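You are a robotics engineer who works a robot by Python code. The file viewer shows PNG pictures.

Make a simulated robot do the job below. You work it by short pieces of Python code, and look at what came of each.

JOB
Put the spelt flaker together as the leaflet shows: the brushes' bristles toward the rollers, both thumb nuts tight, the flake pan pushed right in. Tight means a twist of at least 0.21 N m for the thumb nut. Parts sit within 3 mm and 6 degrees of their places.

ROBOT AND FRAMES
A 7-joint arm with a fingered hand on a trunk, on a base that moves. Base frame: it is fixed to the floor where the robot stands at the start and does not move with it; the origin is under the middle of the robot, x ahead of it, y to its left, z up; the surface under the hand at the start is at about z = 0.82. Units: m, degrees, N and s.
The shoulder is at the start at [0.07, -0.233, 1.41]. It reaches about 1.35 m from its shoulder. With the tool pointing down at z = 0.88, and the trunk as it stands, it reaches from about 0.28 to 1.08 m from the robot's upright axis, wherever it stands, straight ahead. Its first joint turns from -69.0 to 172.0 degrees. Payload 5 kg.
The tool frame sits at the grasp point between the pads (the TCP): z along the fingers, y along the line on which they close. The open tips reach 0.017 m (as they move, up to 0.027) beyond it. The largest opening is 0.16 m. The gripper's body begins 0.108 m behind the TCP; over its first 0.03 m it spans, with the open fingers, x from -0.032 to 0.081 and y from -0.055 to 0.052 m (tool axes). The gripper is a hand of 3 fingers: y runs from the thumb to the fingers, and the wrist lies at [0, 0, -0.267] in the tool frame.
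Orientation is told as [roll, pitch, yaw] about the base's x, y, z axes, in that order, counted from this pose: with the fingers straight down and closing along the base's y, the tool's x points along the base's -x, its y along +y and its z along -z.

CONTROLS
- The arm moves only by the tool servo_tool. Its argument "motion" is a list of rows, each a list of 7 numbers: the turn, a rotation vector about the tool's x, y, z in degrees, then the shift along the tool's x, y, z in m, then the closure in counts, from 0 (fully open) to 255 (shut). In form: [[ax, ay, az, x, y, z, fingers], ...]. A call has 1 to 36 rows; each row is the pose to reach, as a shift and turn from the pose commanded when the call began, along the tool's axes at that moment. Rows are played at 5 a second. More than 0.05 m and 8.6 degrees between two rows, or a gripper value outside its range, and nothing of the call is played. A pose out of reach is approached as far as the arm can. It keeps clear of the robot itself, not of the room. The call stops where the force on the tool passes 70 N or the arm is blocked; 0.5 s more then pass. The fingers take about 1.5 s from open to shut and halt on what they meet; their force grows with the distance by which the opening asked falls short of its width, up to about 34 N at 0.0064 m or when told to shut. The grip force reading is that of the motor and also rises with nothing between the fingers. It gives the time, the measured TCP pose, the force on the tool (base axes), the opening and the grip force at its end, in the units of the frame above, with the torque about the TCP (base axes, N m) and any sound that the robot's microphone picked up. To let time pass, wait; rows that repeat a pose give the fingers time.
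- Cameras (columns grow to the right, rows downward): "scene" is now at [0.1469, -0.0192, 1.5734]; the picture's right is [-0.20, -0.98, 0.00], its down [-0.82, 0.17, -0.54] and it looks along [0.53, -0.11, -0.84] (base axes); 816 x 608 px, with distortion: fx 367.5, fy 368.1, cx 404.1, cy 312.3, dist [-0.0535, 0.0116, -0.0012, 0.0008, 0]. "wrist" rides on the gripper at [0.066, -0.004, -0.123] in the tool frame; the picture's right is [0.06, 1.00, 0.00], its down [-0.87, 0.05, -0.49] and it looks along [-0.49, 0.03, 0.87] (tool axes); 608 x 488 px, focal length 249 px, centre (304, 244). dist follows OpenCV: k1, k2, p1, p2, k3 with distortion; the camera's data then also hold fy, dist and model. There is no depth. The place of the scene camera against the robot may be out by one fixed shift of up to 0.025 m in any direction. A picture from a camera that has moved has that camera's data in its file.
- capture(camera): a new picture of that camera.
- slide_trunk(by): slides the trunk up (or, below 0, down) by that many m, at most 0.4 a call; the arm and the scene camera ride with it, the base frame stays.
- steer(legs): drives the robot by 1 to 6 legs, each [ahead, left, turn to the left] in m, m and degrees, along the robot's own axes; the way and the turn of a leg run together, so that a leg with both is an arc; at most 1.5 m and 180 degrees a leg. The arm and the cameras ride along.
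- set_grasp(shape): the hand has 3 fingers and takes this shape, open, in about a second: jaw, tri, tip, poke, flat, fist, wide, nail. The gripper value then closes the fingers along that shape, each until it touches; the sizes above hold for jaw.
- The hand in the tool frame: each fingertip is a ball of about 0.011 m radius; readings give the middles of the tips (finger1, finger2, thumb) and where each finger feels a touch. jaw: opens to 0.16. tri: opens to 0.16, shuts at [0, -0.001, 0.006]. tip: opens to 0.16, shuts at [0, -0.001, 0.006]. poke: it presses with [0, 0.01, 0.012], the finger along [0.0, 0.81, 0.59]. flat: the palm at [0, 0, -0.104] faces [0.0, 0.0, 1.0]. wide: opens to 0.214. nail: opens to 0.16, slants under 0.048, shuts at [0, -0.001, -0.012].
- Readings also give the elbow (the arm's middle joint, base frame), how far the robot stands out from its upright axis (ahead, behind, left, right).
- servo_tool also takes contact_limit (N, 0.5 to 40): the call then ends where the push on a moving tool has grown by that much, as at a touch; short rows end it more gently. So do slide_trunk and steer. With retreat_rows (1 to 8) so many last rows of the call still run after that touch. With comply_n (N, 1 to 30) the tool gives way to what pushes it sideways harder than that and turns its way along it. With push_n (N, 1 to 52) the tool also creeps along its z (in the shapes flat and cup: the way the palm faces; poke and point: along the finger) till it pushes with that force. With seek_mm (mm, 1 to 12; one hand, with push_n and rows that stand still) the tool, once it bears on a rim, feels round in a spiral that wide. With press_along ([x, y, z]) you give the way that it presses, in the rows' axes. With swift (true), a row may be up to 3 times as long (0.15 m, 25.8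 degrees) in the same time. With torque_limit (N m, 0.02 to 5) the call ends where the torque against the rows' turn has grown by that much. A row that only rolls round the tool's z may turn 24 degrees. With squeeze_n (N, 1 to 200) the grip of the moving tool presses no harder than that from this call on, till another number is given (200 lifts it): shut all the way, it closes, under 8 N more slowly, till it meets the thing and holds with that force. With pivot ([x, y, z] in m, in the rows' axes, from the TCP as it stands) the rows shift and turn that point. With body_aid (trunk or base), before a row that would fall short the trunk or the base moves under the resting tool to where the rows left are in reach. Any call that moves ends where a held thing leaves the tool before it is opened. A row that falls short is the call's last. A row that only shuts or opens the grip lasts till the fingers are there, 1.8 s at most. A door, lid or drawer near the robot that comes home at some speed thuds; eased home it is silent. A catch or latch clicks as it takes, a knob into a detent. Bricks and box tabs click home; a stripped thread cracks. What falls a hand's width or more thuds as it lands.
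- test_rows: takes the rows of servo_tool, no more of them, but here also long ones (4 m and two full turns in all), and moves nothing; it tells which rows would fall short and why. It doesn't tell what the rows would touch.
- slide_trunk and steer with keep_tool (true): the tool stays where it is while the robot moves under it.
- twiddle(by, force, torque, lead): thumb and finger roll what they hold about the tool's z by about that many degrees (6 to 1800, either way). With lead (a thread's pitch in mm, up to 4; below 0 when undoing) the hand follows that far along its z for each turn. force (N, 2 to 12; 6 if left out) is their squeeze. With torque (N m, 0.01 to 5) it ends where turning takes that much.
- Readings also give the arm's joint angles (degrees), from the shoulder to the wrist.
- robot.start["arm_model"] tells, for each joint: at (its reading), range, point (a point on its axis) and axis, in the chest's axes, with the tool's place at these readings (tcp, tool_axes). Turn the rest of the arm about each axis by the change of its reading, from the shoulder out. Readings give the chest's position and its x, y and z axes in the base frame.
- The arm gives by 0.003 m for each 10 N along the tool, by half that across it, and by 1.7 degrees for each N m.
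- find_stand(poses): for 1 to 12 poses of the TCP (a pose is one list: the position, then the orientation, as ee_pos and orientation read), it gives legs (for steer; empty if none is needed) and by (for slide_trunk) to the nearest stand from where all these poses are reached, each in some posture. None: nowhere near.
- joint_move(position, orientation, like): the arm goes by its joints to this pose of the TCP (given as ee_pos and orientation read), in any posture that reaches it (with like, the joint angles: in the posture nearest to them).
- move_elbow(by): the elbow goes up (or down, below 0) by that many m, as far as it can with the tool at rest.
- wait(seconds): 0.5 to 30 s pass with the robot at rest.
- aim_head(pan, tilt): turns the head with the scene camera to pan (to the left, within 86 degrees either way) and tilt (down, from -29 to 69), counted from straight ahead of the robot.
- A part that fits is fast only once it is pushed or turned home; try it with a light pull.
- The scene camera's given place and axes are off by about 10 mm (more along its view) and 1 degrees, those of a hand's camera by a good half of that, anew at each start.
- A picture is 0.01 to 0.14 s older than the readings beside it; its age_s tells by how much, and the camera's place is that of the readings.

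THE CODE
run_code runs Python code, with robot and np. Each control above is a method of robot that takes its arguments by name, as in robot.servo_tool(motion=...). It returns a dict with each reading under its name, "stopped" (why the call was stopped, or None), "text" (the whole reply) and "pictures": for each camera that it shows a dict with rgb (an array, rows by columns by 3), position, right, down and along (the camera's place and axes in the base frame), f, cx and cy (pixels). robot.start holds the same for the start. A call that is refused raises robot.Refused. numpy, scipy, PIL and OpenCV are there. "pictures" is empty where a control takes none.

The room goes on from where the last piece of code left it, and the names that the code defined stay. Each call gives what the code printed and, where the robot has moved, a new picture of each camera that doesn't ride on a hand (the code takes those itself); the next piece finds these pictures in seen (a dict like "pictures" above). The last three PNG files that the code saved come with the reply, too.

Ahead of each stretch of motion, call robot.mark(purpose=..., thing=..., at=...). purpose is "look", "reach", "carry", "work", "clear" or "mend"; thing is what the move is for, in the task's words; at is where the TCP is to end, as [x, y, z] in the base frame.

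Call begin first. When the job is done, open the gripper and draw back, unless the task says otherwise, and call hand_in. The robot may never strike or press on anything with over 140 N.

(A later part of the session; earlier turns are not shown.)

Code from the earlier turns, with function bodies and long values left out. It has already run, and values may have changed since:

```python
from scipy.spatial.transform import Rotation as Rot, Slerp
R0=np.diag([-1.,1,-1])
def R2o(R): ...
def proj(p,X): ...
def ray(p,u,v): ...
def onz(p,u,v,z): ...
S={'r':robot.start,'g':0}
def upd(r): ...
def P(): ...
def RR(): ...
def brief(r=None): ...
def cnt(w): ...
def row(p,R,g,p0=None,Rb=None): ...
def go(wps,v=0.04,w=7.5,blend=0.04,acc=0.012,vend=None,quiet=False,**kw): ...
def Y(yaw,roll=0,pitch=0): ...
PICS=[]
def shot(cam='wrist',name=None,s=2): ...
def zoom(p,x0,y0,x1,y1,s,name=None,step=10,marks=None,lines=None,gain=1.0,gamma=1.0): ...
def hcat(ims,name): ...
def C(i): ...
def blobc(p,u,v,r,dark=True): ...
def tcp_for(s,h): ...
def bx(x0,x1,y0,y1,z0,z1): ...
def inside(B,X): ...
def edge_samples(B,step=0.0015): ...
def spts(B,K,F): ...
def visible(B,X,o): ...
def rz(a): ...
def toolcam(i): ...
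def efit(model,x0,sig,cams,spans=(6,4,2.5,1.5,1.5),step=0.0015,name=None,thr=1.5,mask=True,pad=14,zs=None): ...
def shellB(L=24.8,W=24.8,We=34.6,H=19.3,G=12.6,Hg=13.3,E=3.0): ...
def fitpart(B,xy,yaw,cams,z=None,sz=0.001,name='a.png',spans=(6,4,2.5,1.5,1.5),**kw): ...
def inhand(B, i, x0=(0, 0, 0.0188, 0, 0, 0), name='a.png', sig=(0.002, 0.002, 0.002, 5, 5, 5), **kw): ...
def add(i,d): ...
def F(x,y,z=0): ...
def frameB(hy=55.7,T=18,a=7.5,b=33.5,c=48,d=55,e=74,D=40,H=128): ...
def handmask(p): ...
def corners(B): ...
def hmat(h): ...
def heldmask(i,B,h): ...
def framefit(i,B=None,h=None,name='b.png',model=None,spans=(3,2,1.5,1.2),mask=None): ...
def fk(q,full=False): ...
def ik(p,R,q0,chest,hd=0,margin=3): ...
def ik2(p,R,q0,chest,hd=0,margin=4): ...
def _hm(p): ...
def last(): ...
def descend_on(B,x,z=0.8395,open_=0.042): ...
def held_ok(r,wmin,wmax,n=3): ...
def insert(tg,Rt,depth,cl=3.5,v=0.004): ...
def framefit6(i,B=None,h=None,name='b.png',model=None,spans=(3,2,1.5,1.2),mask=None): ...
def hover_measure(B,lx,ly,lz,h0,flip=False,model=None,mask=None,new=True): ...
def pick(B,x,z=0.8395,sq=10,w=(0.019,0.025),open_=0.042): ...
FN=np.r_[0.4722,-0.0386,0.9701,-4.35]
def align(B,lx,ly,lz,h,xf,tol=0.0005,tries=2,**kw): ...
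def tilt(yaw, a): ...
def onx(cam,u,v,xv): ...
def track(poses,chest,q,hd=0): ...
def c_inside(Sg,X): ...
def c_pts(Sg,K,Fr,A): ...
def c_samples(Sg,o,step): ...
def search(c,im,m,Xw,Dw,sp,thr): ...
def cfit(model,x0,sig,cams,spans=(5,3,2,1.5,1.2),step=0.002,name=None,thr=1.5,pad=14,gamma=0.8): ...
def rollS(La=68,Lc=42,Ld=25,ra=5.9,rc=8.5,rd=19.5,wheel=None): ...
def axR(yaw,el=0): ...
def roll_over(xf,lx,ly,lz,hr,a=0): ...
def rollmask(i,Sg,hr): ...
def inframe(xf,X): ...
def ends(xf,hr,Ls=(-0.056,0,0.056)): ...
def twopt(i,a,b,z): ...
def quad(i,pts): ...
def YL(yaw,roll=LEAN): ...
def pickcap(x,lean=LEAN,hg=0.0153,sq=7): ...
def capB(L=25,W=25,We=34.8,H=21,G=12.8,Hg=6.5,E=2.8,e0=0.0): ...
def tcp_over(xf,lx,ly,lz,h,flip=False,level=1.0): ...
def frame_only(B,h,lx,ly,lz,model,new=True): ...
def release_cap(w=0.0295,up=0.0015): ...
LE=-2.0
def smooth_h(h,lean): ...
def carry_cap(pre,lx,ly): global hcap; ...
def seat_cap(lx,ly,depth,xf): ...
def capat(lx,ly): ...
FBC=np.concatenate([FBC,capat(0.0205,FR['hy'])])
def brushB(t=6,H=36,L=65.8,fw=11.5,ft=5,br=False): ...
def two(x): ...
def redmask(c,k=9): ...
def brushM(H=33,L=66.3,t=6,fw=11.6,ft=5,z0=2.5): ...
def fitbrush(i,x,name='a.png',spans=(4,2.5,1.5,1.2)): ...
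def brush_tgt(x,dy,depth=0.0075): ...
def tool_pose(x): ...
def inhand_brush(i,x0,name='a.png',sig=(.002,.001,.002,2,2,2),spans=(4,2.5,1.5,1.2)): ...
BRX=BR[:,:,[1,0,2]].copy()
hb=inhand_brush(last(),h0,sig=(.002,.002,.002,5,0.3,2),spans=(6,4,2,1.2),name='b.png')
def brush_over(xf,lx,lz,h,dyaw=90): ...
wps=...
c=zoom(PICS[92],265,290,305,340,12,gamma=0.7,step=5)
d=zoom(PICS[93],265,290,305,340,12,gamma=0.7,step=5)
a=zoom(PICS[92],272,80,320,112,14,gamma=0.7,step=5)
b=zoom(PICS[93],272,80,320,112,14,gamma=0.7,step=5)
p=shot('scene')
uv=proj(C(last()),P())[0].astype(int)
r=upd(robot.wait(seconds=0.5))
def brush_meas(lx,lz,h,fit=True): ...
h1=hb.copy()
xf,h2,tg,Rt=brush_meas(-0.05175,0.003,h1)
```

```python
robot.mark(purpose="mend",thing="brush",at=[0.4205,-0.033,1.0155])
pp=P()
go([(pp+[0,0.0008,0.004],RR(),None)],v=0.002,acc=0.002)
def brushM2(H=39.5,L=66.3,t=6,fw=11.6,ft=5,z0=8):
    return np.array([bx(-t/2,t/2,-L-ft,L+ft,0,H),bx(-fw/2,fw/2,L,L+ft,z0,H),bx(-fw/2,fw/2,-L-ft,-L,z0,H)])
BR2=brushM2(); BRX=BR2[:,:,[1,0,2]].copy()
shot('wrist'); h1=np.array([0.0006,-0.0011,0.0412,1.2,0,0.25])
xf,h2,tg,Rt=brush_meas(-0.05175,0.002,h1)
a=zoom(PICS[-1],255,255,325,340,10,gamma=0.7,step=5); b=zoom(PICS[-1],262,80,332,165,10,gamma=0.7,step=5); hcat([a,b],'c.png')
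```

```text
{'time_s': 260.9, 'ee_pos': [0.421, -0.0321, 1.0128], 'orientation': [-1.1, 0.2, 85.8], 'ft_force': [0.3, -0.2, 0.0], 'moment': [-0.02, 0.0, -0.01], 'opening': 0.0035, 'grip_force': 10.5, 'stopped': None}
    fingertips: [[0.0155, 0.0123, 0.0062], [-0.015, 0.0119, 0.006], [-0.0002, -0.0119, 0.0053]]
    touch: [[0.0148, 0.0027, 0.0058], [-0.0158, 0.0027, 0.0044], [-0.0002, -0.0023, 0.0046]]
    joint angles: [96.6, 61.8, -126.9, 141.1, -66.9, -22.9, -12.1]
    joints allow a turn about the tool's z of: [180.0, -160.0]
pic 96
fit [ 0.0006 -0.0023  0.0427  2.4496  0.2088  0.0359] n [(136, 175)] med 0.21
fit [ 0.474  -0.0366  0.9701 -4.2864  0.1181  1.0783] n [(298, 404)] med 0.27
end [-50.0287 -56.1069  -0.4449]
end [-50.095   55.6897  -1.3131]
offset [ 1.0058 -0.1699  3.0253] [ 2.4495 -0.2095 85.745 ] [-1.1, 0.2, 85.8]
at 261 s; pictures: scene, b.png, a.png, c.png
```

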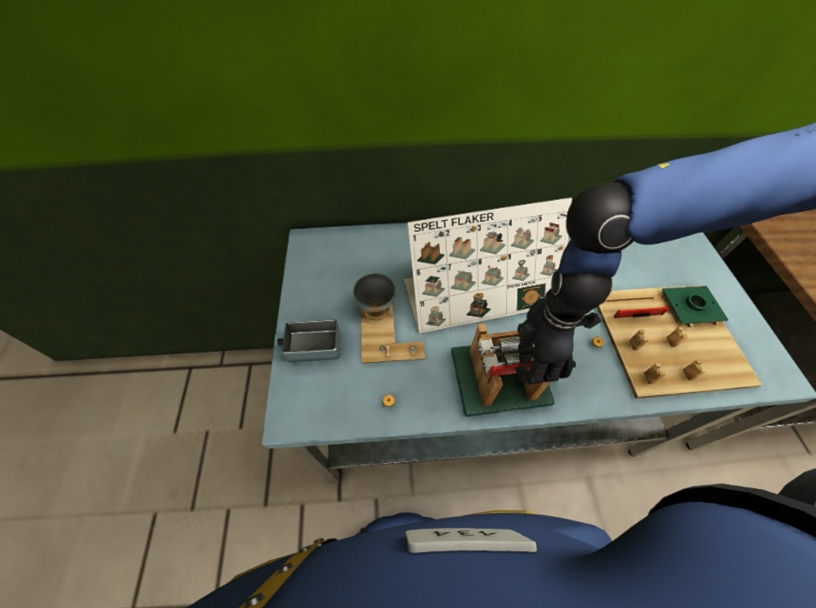

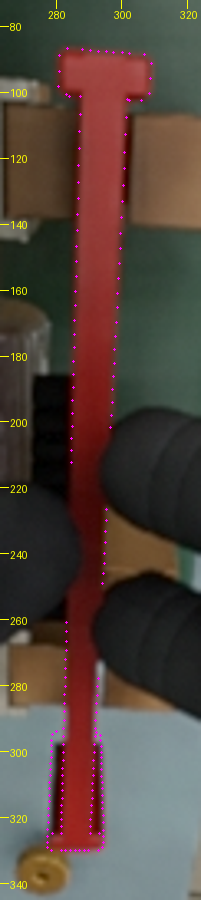

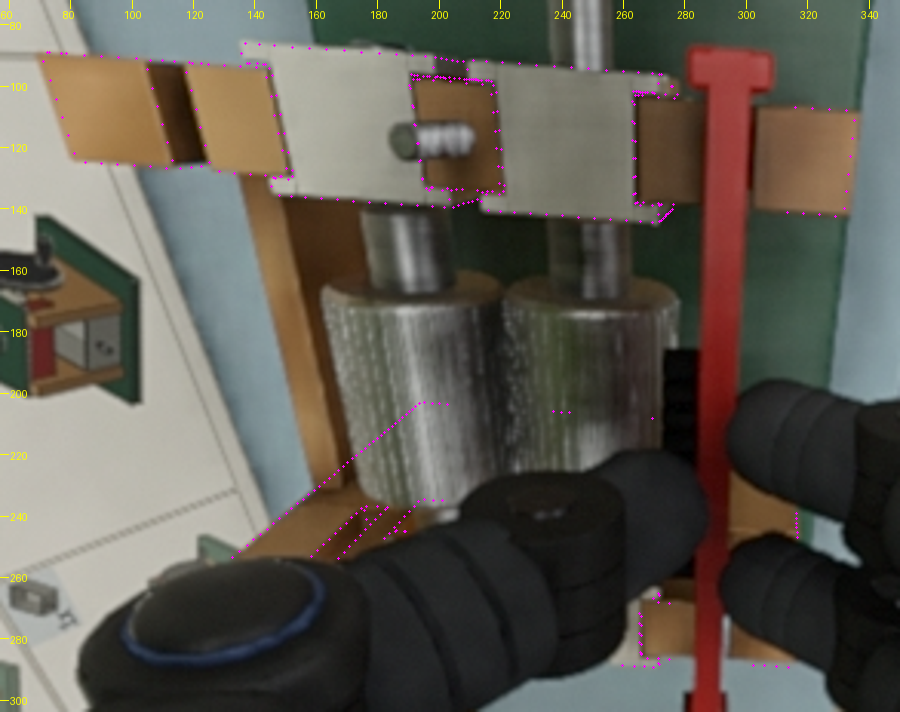

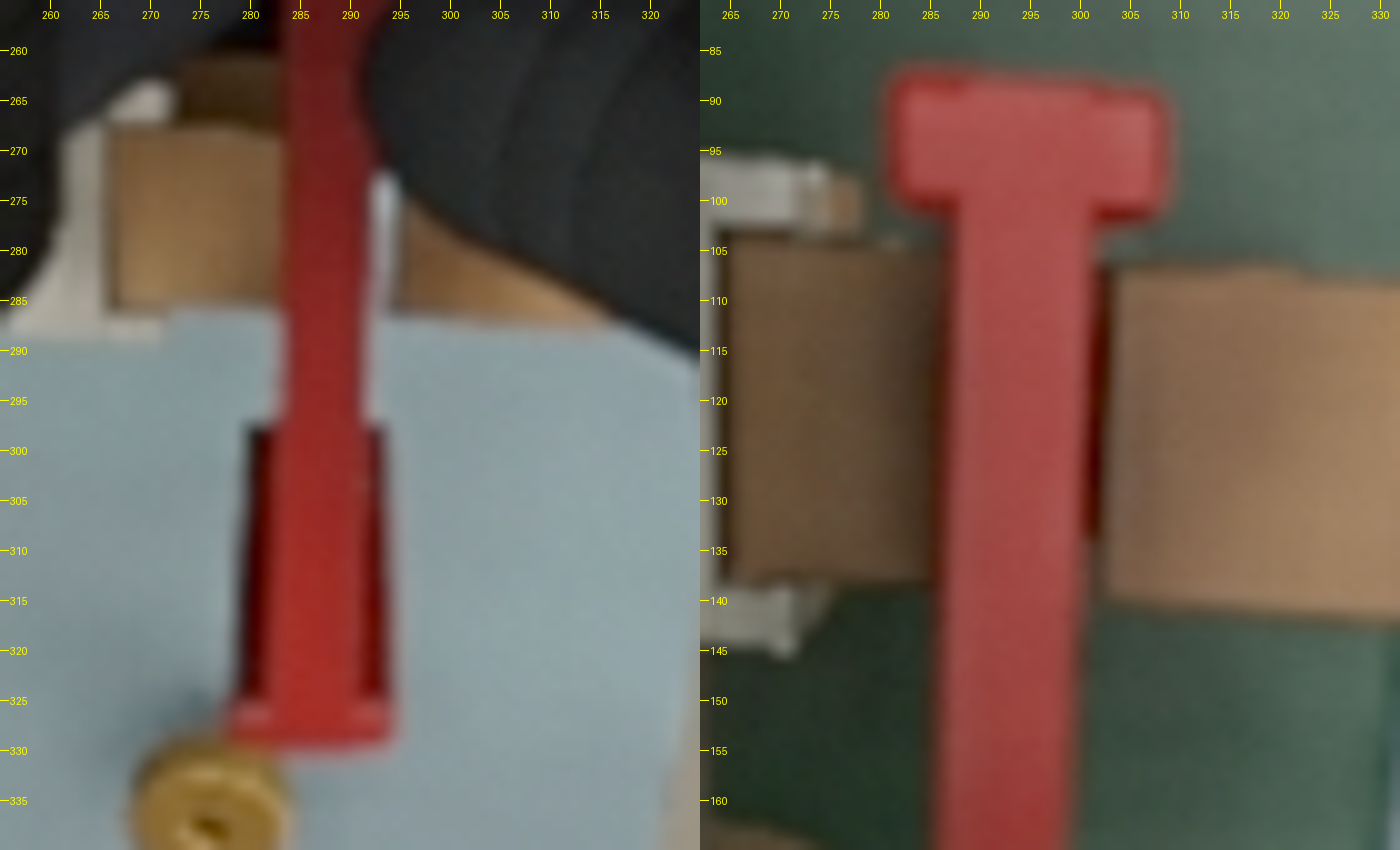

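```python
def edge_u(i,v,u0,u1,ch=None):
    a=PICS[i]['rgb'].astype(float)[v-2:v+3].mean(0); a=a**(1.0)
    g=np.linalg.norm(np.diff(a,axis=0),axis=1) if ch is None else abs(np.diff(a[:,ch]))
    s=g[u0-1:u1]; w=np.clip(s-0.35*s.max(),0,None); return float((w*np.arange(u0,u1+1)).sum()/w.sum())
i=96; tc=toolcam(i)
def toolpt(u,v,z): return onz(tc,u,v,z)*1000
zt=0.0025; zs=0.0427
for nm,v,rng,z in [('top near',120,[(284,289),(298,302)],zt),('top mid',170,[(282,288),(296,301)],zt),('top far',292,[(281,286),(289,294)],zt),('flange far low',301,[(277,281),(292,296)],None)]:
    us=[edge_u(i,v,*r_,ch=1 if 'far' in nm else None) for r_ in rng]
    if z is None:
        d=ray(tc,np.mean(us),v+.5); X=tc['position']+d*((-0.0657-tc['position'][0])/d[0]); print(nm,us,X*1000)
    else: print(nm,us,toolpt(us[0],v+.5,z),toolpt(us[1],v+.5,z),toolpt(np.mean(us),v+.5,z))
for nm,v,rng in [('slot near right',120,(302,306)),('outer near',120,(332,339)),('inner near',120,(262,267)),('slot far right',283,(293,297)),('inner far',277,(264,268))]:
    u=edge_u(i,v,*rng); print(nm,u,toolpt(u,v+.5,zs))
for j in (89,91,92,93,96):
    tc_=toolcam(j); v=303; us=[edge_u(j,v,*r_,ch=1) for r_ in [(277,282),(292,297)]]; print(j,us)
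```

```text
top near [287.3055509079988, 300.57073616104435] [59.4495 -3.4016  2.5   ] [59.8039  2.3437  2.5   ] [59.6266 -0.5299  2.5   ]
top mid [285.6602947188575, 298.3078893336823] [38.0658 -3.5507  2.5   ] [38.421   2.4544  2.5   ] [38.2434 -0.5492  2.5   ]
top far [283.226976744186, 291.5017464198393] [-36.639   -3.0914   2.5   ] [-36.3805   2.0437   2.5   ] [-36.5098  -0.5246   2.5   ]
flange far low [279.53081664098613, 293.6753478415983] [-65.7     -1.2944  26.4668]
slot near right 303.2104888459406 [57.9178  4.0672 42.7   ]
outer near 336.0457793032967 [59.0905 23.0818 42.7   ]
inner near 263.46030150549626 [ 56.5033 -18.8666  42.7   ]
slot far right 294.25028639808335 [-60.9452   4.0122  42.7   ]
inner far 265.2069338696166 [-56.1136 -19.3826  42.7   ]
89 [280.0362269309637, 294.5885605338418]
91 [280.8527227722772, 295.1489777777778]
92 [280.54800339847066, 294.2357061177816]
93 [278.54709814646003, 293.4832470301553]
96 [279.5047348484849, 293.76186307126596]
at 261 s; pictures: none, as the robot has not moved
```

```python
robot.mark(purpose="carry",thing="brush",at=[0.4205,-0.033,0.982])
hB=np.array([0.0006,-0.0013,0.0414,1.1,0.0,0.1])
foot=P()+RR()@hB[:3]; foot=foot+RR()@np.array([0,0.0017,0])
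Rn=Y(85.75,1.0,0.1); tgt=foot-Rn@hB[:3]; tgt[2]=P()[2]; print(tgt-P())
r=go([(tgt+[0,0,0.0003],Rn,None)],v=0.002,w=1.5,acc=0.002,quiet=True)
shot('wrist'); i=last(); tc=toolcam(i)
for nm,v,rng,z in [('top near',120,[(284,289),(298,302)],zt),('top far',292,[(281,286),(289,294)],zt)]:
    us=[edge_u(i,v,*r_,ch=1 if 'far' in nm else None) for r_ in rng]; print(nm,us,toolpt(np.mean(us),v+.5,z))
BR2=brushM2(z0=11.5); BRX=BR2[:,:,[1,0,2]].copy()
xf,h2,tg,Rt=brush_meas(-0.05175,0.002,hB,fit=False)
a=zoom(PICS[-1],255,255,325,340,10,gamma=0.7,step=5); b=zoom(PICS[-1],262,80,332,165,10,gamma=0.7,step=5); hcat([a,b],'c.png'); brief()
```

```text
[-0.0002 -0.0001  0.    ]
pic 97
top near [288.4177580901911, 301.08414217007845] [59.6483 -0.1779  2.5   ]
top far [282.47017892644135, 291.47518199867636] [-36.522   -0.7677   2.5   ]
fit [ 0.4734 -0.0367  0.9704 -4.3546  0.1028  0.9124] n [(344, 464)] med 0.28
end [-52.4645 -55.4674   0.1321]
end [-52.3754  56.3325   0.0669]
offset [ 0.6648 -0.4866  1.8893] [ 1.1    -0.001  85.7454] [1.1, 0.0, 85.7]
{'time_s': 261.8, 'ee_pos': [0.4207, -0.0317, 1.0128], 'orientation': [1.1, 0.0, 85.7], 'ft_force': [0.3, -1.3, -0.5], 'moment': [0.0, 0.03, -0.01], 'opening': 0.0029, 'grip_force': 10.3, 'stopped': None}
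    fingertips: [[0.0155, 0.0123, 0.0062], [-0.015, 0.0119, 0.006], [-0.0002, -0.0119, 0.0053]]
    touch: [[0.0151, 0.0029, 0.0059], [-0.0153, 0.003, 0.0056], [-0.0004, -0.003, 0.005]]
    joint angles: [96.7, 61.4, -126.6, 139.9, -67.2, -19.8, -12.6]
    joints allow a turn about the tool's z of: [180.0, -160.0]
at 262 s; pictures: scene, a.png, c.png
```

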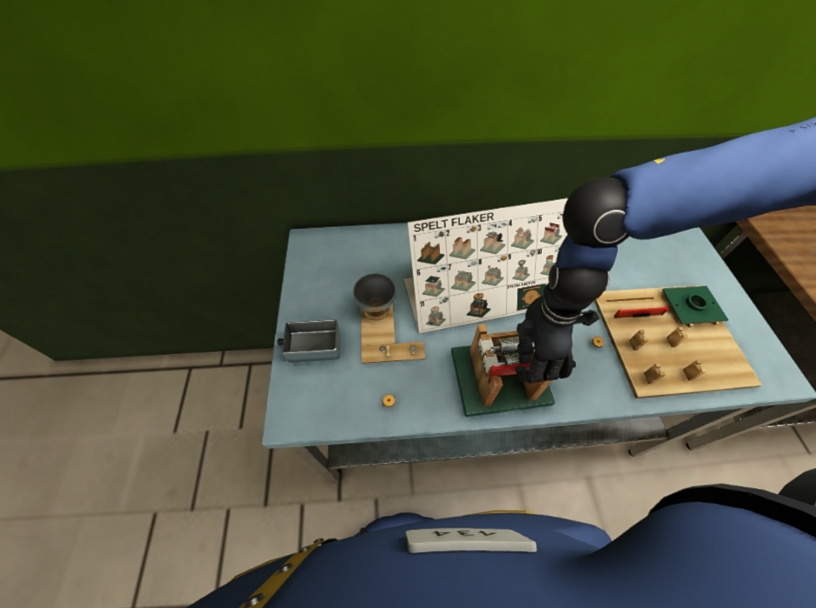

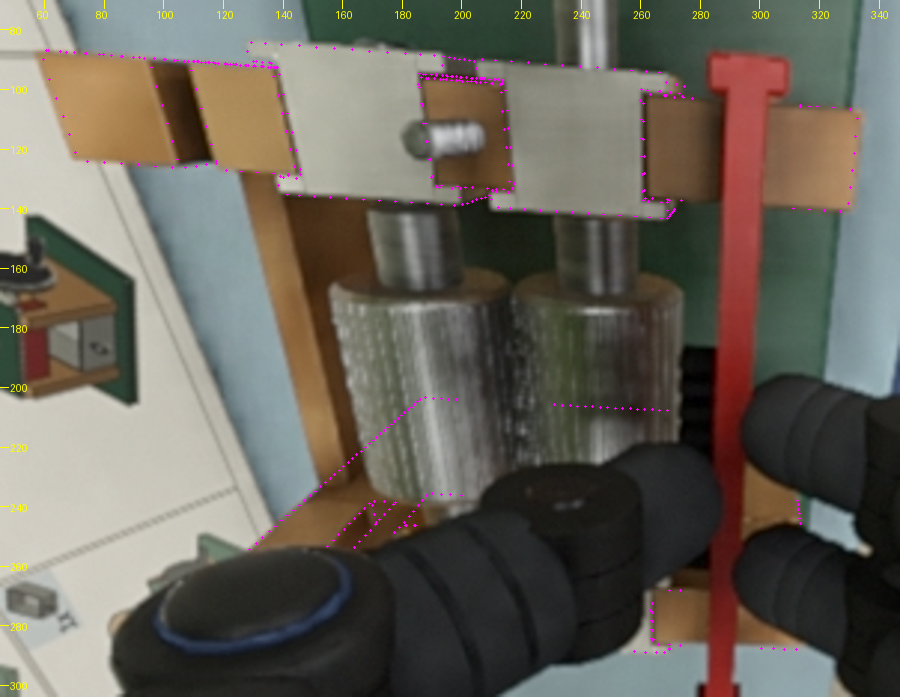

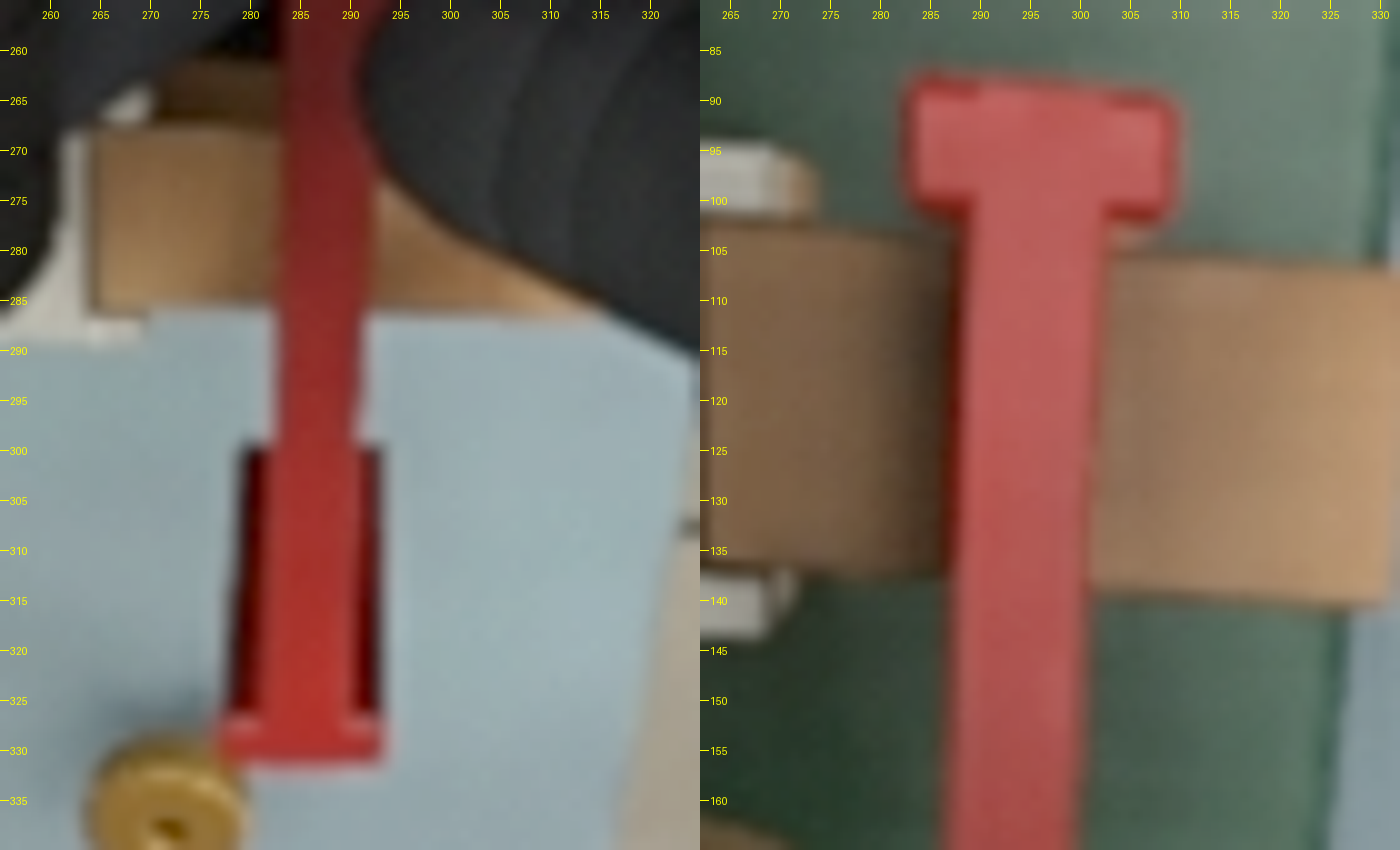

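```python
pp=P()
r=go([(pp+[0.0002,0,-0.008],RR(),None)],v=0.0015,acc=0.001,contact_limit=2.5)
shot('wrist'); xf,h2,tg,Rt=brush_meas(-0.05175,0.002,hB,fit=False)
a=zoom(PICS[-1],255,255,325,340,10,gamma=0.7,step=5); b=zoom(PICS[-1],262,80,332,165,10,gamma=0.7,step=5); hcat([a,b],'c.png')
```

```text
{'time_s': 263.4, 'ee_pos': [0.4222, -0.032, 1.0062], 'orientation': [1.1, 0.0, 85.7], 'ft_force': [-0.5, -0.1, -0.4], 'moment': [-0.03, 0.01, -0.04], 'opening': 0.0025, 'grip_force': 10.4, 'stopped': None}
    fingertips: [[0.0155, 0.0123, 0.0062], [-0.0143, 0.012, 0.0057], [-0.0002, -0.0119, 0.0053]]
    touch: [[0.015, 0.0029, 0.0062], [-0.0153, 0.0028, 0.0057], [0.0004, -0.0027, 0.0048]]
    joint angles: [95.8, 61.1, -126.6, 139.3, -66.6, -20.5, -12.9]
    joints allow a turn about the tool's z of: [180.0, -160.0]
pic 98
fit [ 0.4747 -0.0375  0.9712 -4.3379 -0.0173  1.0394] n [(329, 457)] med 0.29
end [-52.1979 -54.9516  -7.4726]
end [-52.0784  56.8482  -7.2853]
offset [ 0.4846 -0.9733  9.372 ] [ 1.1    -0.001  85.7621] [1.1, 0.0, 85.7]
at 263 s; pictures: scene, a.png, c.png
```

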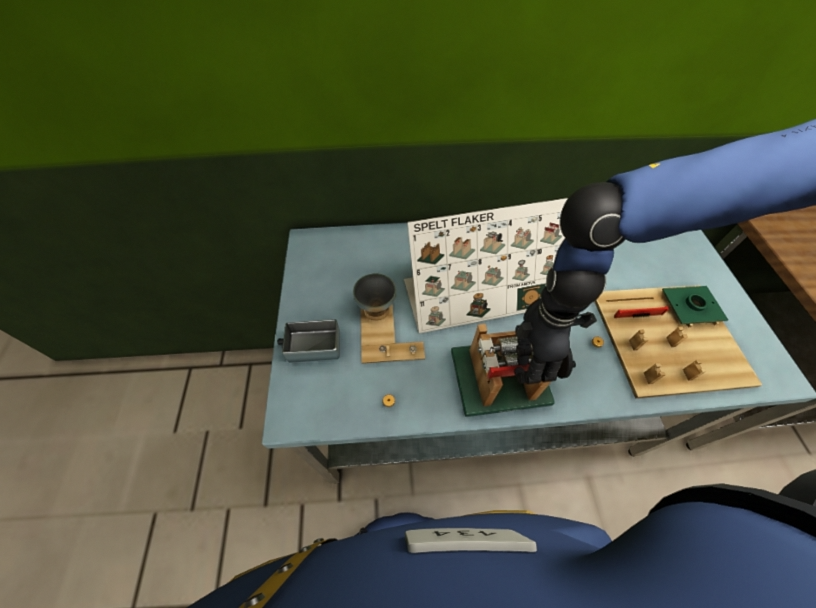

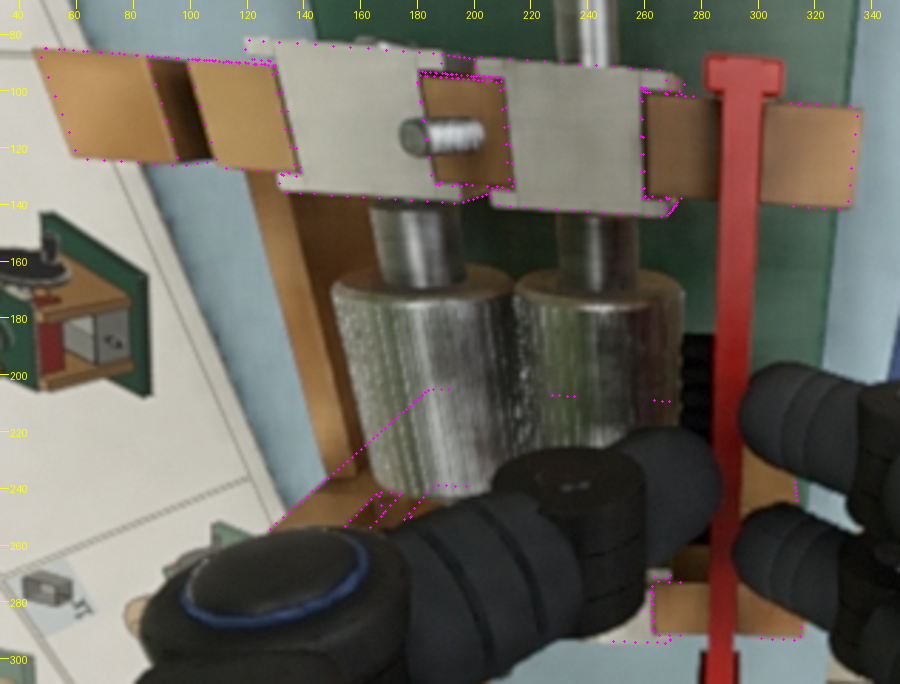

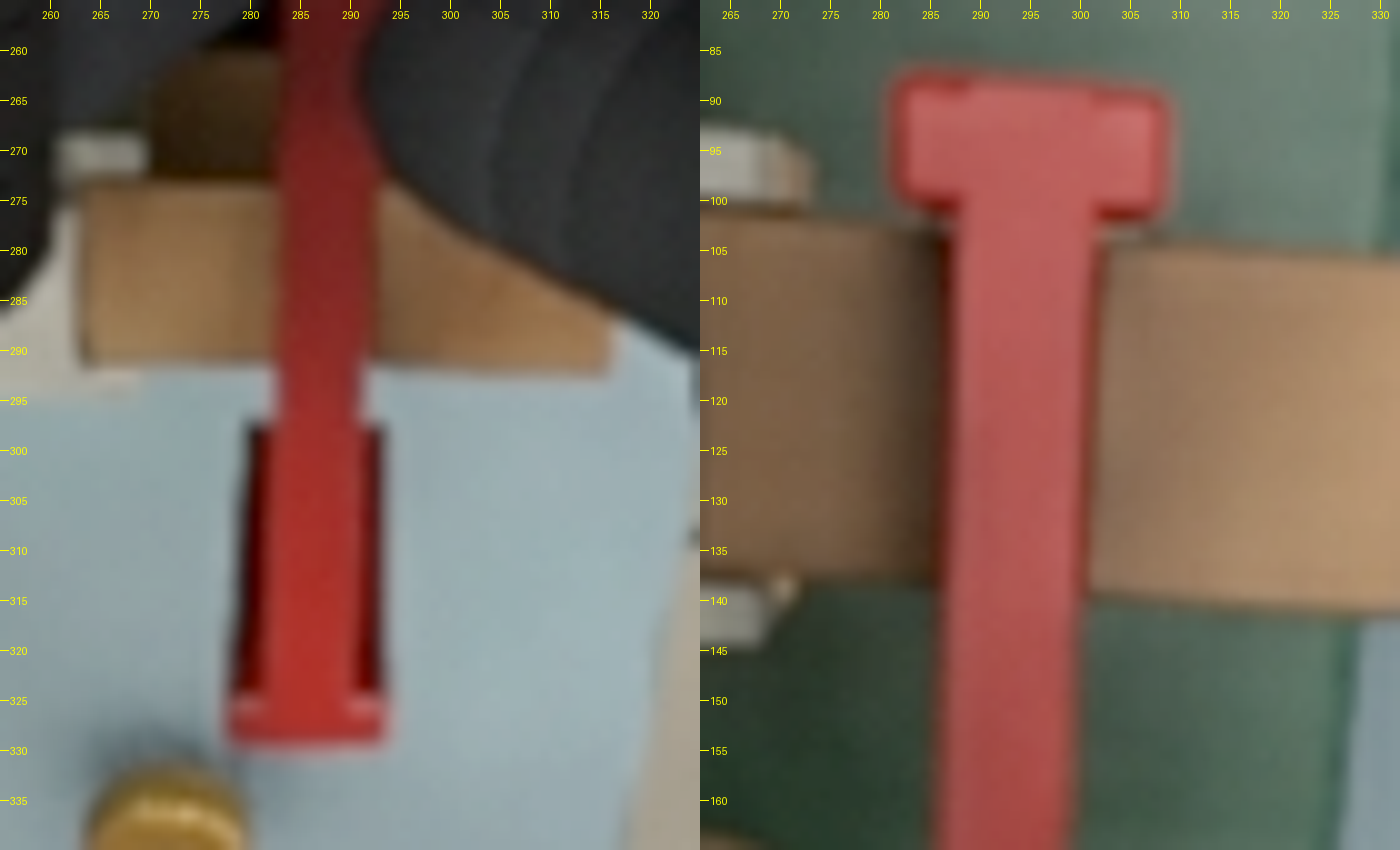

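```python
pp=P(); d=rz(-4.35)@np.array([0.0,-0.0005,0])
r=go([(pp+d+[0,0,-0.002],RR(),None),(np.r_[(pp+d)[:2],0.9835],RR(),None)],v=0.003,acc=0.0015,blend=0.001,vend=0.0015,contact_limit=3)
shot('wrist','w.png'); xf,h2,tg,Rt=brush_meas(-0.05175,0.002,hB,fit=False)
```

```text
{'time_s': 265.5, 'ee_pos': [0.4197, -0.0325, 0.9821], 'orientation': [1.2, 0.0, 85.7], 'ft_force': [0.4, -0.8, -0.9], 'moment': [-0.03, 0.01, -0.01], 'opening': 0.0024, 'grip_force': 9.7, 'stopped': None}
    fingertips: [[0.0155, 0.0123, 0.0062], [-0.0143, 0.012, 0.0057], [-0.0002, -0.0119, 0.0053]]
    touch: [[0.0148, 0.0035, 0.0065], [-0.0145, 0.0028, 0.0063], [0.0001, -0.0027, 0.0058]]
    joint angles: [90.3, 61.6, -123.4, 137.5, -66.8, -22.7, -14.9]
    joints allow a turn about the tool's z of: [180.0, -150.0]
pic 99
fit [ 0.4728 -0.0372  0.9704 -4.3821  0.5304  0.5251] n [(279, 384)] med 0.33
end [-52.5489 -56.0988 -29.7191]
end [-52.5092  55.6971 -30.6746]
offset [ 1.0148 -0.1527 32.1874] [ 1.1    -0.001  85.7179] [1.2, 0.0, 85.7]
at 266 s; pictures: scene, w.png, a.png
```

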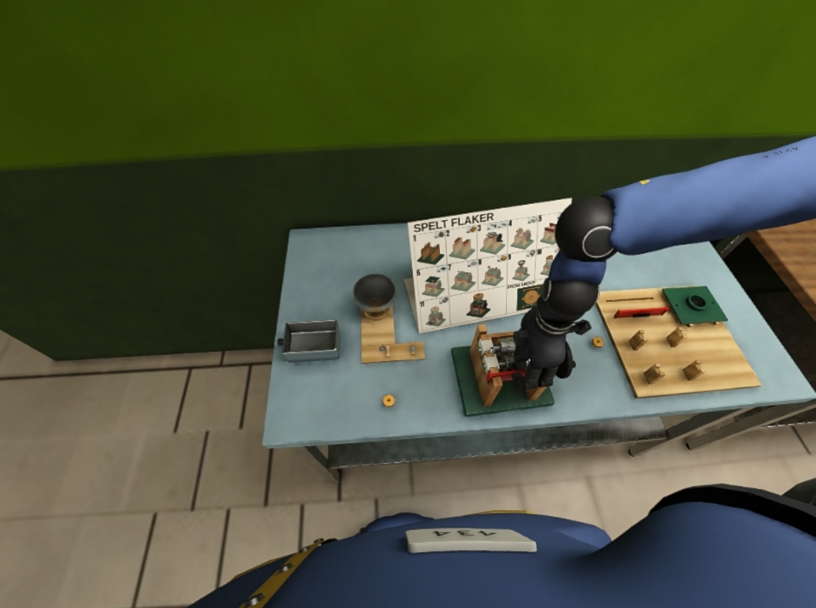

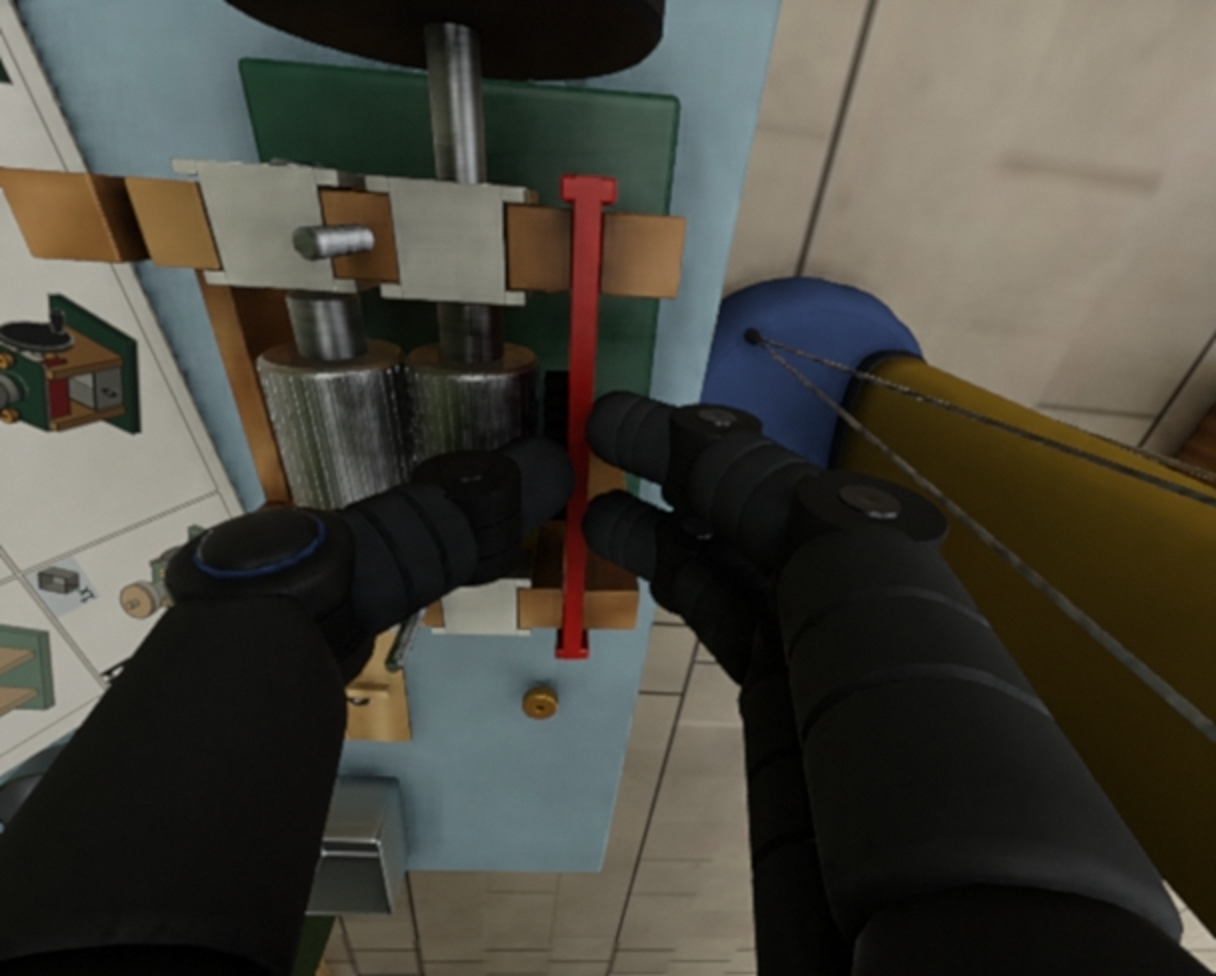

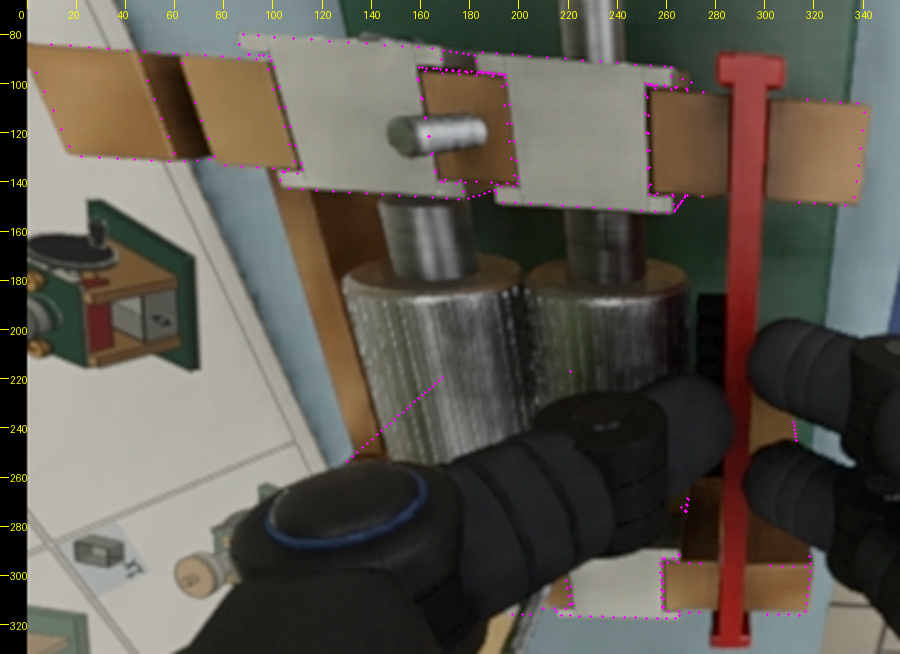

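```python
robot.mark(purpose="clear",thing="brush",at=[0.4197,-0.0325,1.05])
pp=P(); g=cnt(0.013)
r=upd(robot.servo_tool(motion=[row(pp+[0,0,0.001],RR(),g),row(pp+[0,0,0.003],RR(),g),row(pp+[0,0,0.003],RR(),g)])); S['g']=g; brief()
shot('wrist'); zoom(PICS[-1],200,70,360,340,3.6,'a.png',gamma=0.75)
xf=framefit6(last(),model=FBC,name='b.png')
```

```text
{'time_s': 266.6, 'ee_pos': [0.4218, -0.0334, 0.9849], 'orientation': [1.1, 0.0, 85.7], 'ft_force': [-0.3, 0.3, 0.2], 'moment': [-0.02, 0.0, 0.01], 'opening': 0.0112, 'grip_force': 0.0, 'stopped': None}
    fingertips: [[0.0143, 0.0155, 0.007], [-0.0153, 0.0162, 0.006], [-0.0003, -0.0185, 0.0039]]
    joint angles: [90.6, 61.8, -123.2, 137.7, -67.0, -22.5, -14.7]
    joints allow a turn about the tool's z of: [180.0, -150.0]
pic 100
fit [ 0.4738 -0.0381  0.9707 -4.399   0.344  -0.0895] n [(395, 542)] med 0.37
at 267 s; pictures: scene, a.png, b.png
```

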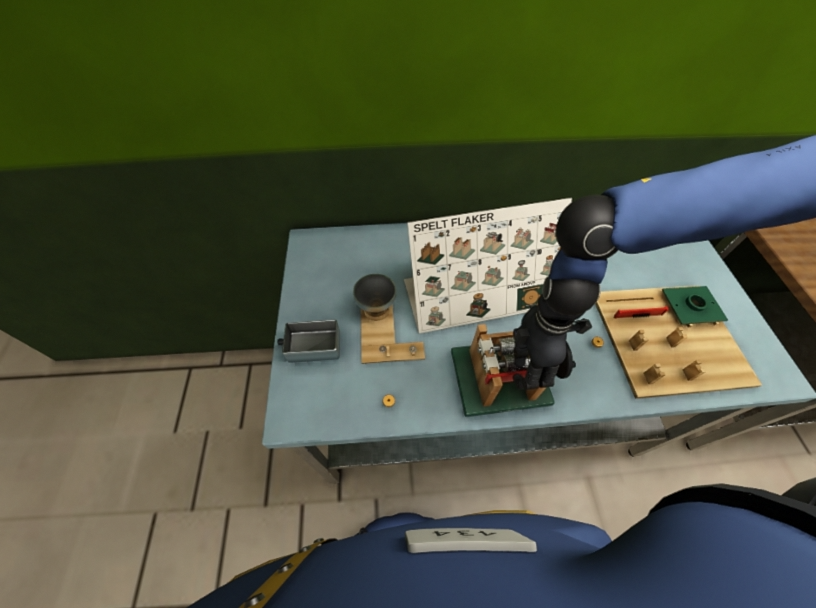

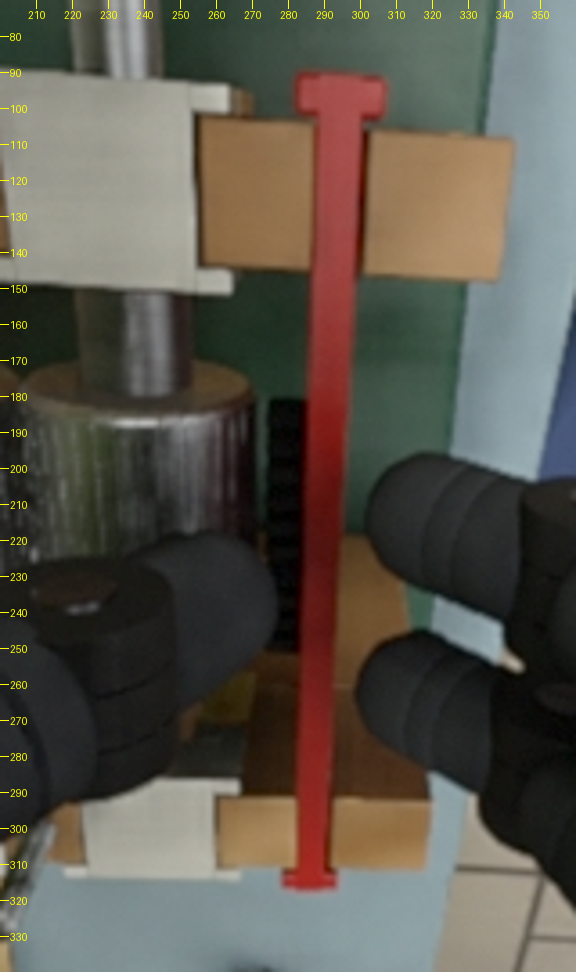

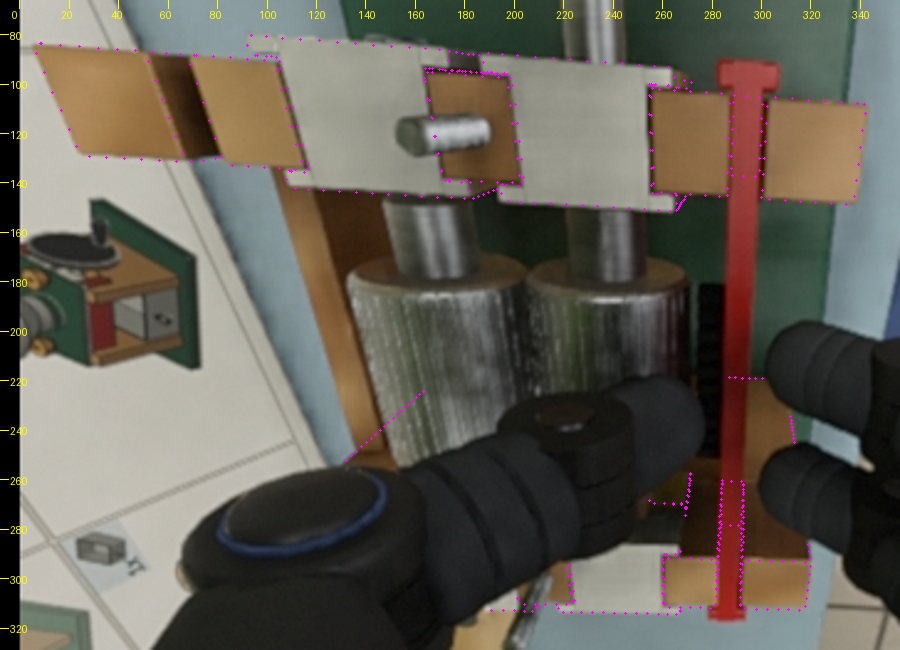

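```python
p=P(); bB=[0.5635,-0.4797]; Rg=YL(82.9,1.0)
robot.mark(purpose="reach",thing="brush",at=[bB[0],bB[1],0.869])
go([([p[0],p[1],1.05],None,None),([0.50,-0.27,1.05],Rg,cnt(0.022)),([bB[0],bB[1],0.97],Rg,None),([bB[0],bB[1],0.892],Rg,None)],v=0.04,acc=0.008,blend=0.04,vend=0.006)
shot('wrist','w.png'); x=fitbrush(last(),[bB[0],bB[1],0.8329,-7.1],'a.png')
def brush_tgt2(x):
    Rg=YL(x[3]+90,1.0); return np.array([x[0],x[1],x[2]+0.034])-Rg@np.array([0,-0.0003,0.0016]),Rg
tg,Rg=brush_tgt2(x); print(tg)
```

```text
{'time_s': 271.4, 'ee_pos': [0.5632, -0.4793, 0.8912], 'orientation': [1.1, 0.0, 82.9], 'ft_force': [-0.6, 0.3, 0.3], 'moment': [-0.04, 0.01, -0.02], 'opening': 0.0202, 'grip_force': 0.1, 'stopped': None}
    fingertips: [[0.0147, 0.0207, 0.0066], [-0.0149, 0.021, 0.0067], [0.0002, -0.0234, 0.0054]]
    joint angles: [87.1, 78.0, -122.0, 86.3, -56.2, 1.3, -74.2]
    joints allow a turn about the tool's z of: [250.0, -100.0]
pic 101
fit [ 0.5641 -0.48    0.8294 -7.093 ] n [(183, 204)] med 0.22
[ 0.5638 -0.48    0.865 ]
at 271 s; pictures: scene, w.png, a.png
```

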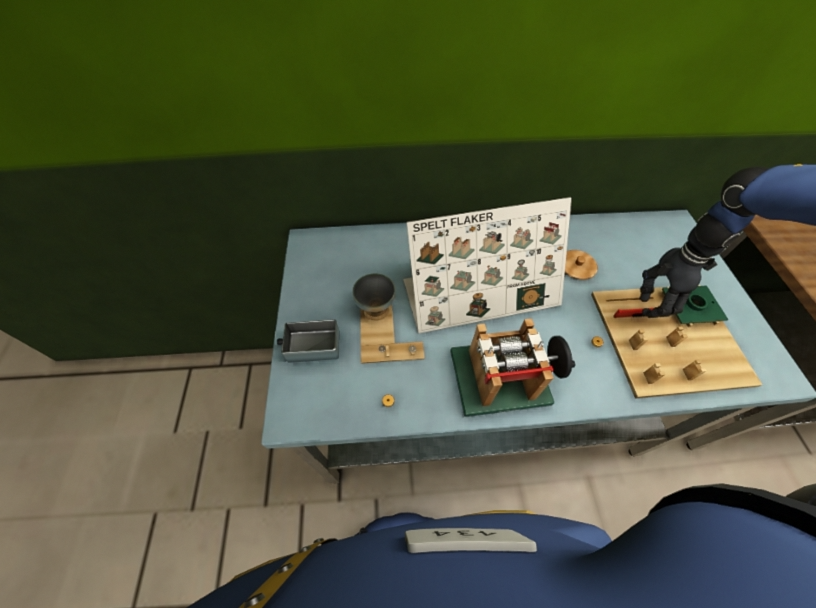

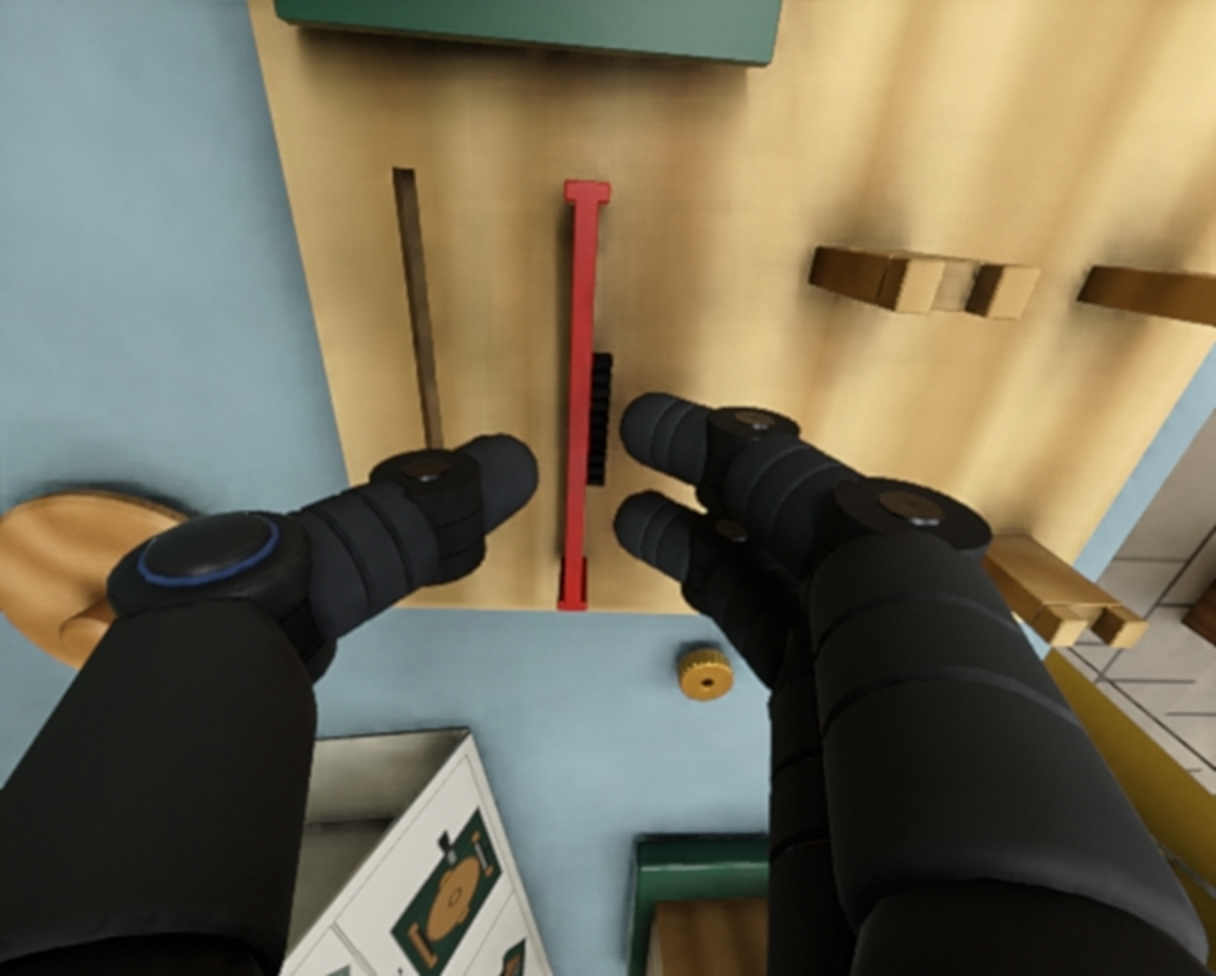

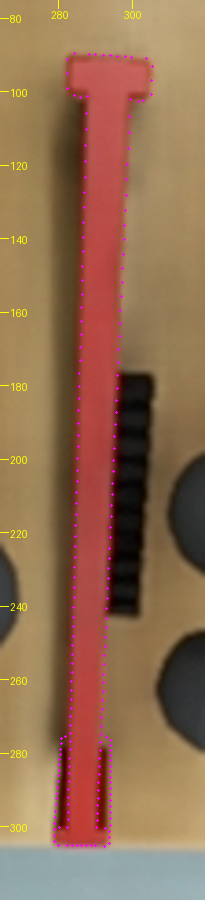

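```python
tg[2]=0.8678
go([(tg,Rg,cnt(0.018))],v=0.008,acc=0.004,vend=0.003)
shot('wrist'); x=fitbrush(last(),x,'b.png'); h0=tool_pose(np.r_[x[:3],x[3]+90]); print(h0)
a=zoom(PICS[93],255,78,320,345,3.6,gamma=0.7); b=zoom(PICS[-1],255,78,320,345,3.6,gamma=0.7); c=zoom(PICS[91],255,78,320,345,3.6,gamma=0.7); hcat([a,b,c],'a.png')
```

```text
{'time_s': 272.8, 'ee_pos': [0.5638, -0.4792, 0.8695], 'orientation': [1.0, 0.1, 82.8], 'ft_force': [-0.3, 0.6, -0.5], 'moment': [0.04, 0.01, -0.02], 'opening': 0.0183, 'grip_force': 0.0, 'stopped': None}
    fingertips: [[0.0152, 0.0197, 0.0072], [-0.0153, 0.0203, 0.006], [-0.0002, -0.0223, 0.0052]]
    joint angles: [84.6, 76.7, -122.2, 84.8, -53.5, 1.7, -74.0]
    joints allow a turn about the tool's z of: [250.0, -100.0]
pic 102
fit [ 0.5649 -0.4798  0.8308 -7.1868] n [(193, 204)] med 0.24
[ 0.0004 -0.0018  0.0387  1.     -0.0999 -0.014 ]
at 273 s; pictures: scene, b.png, a.png
```

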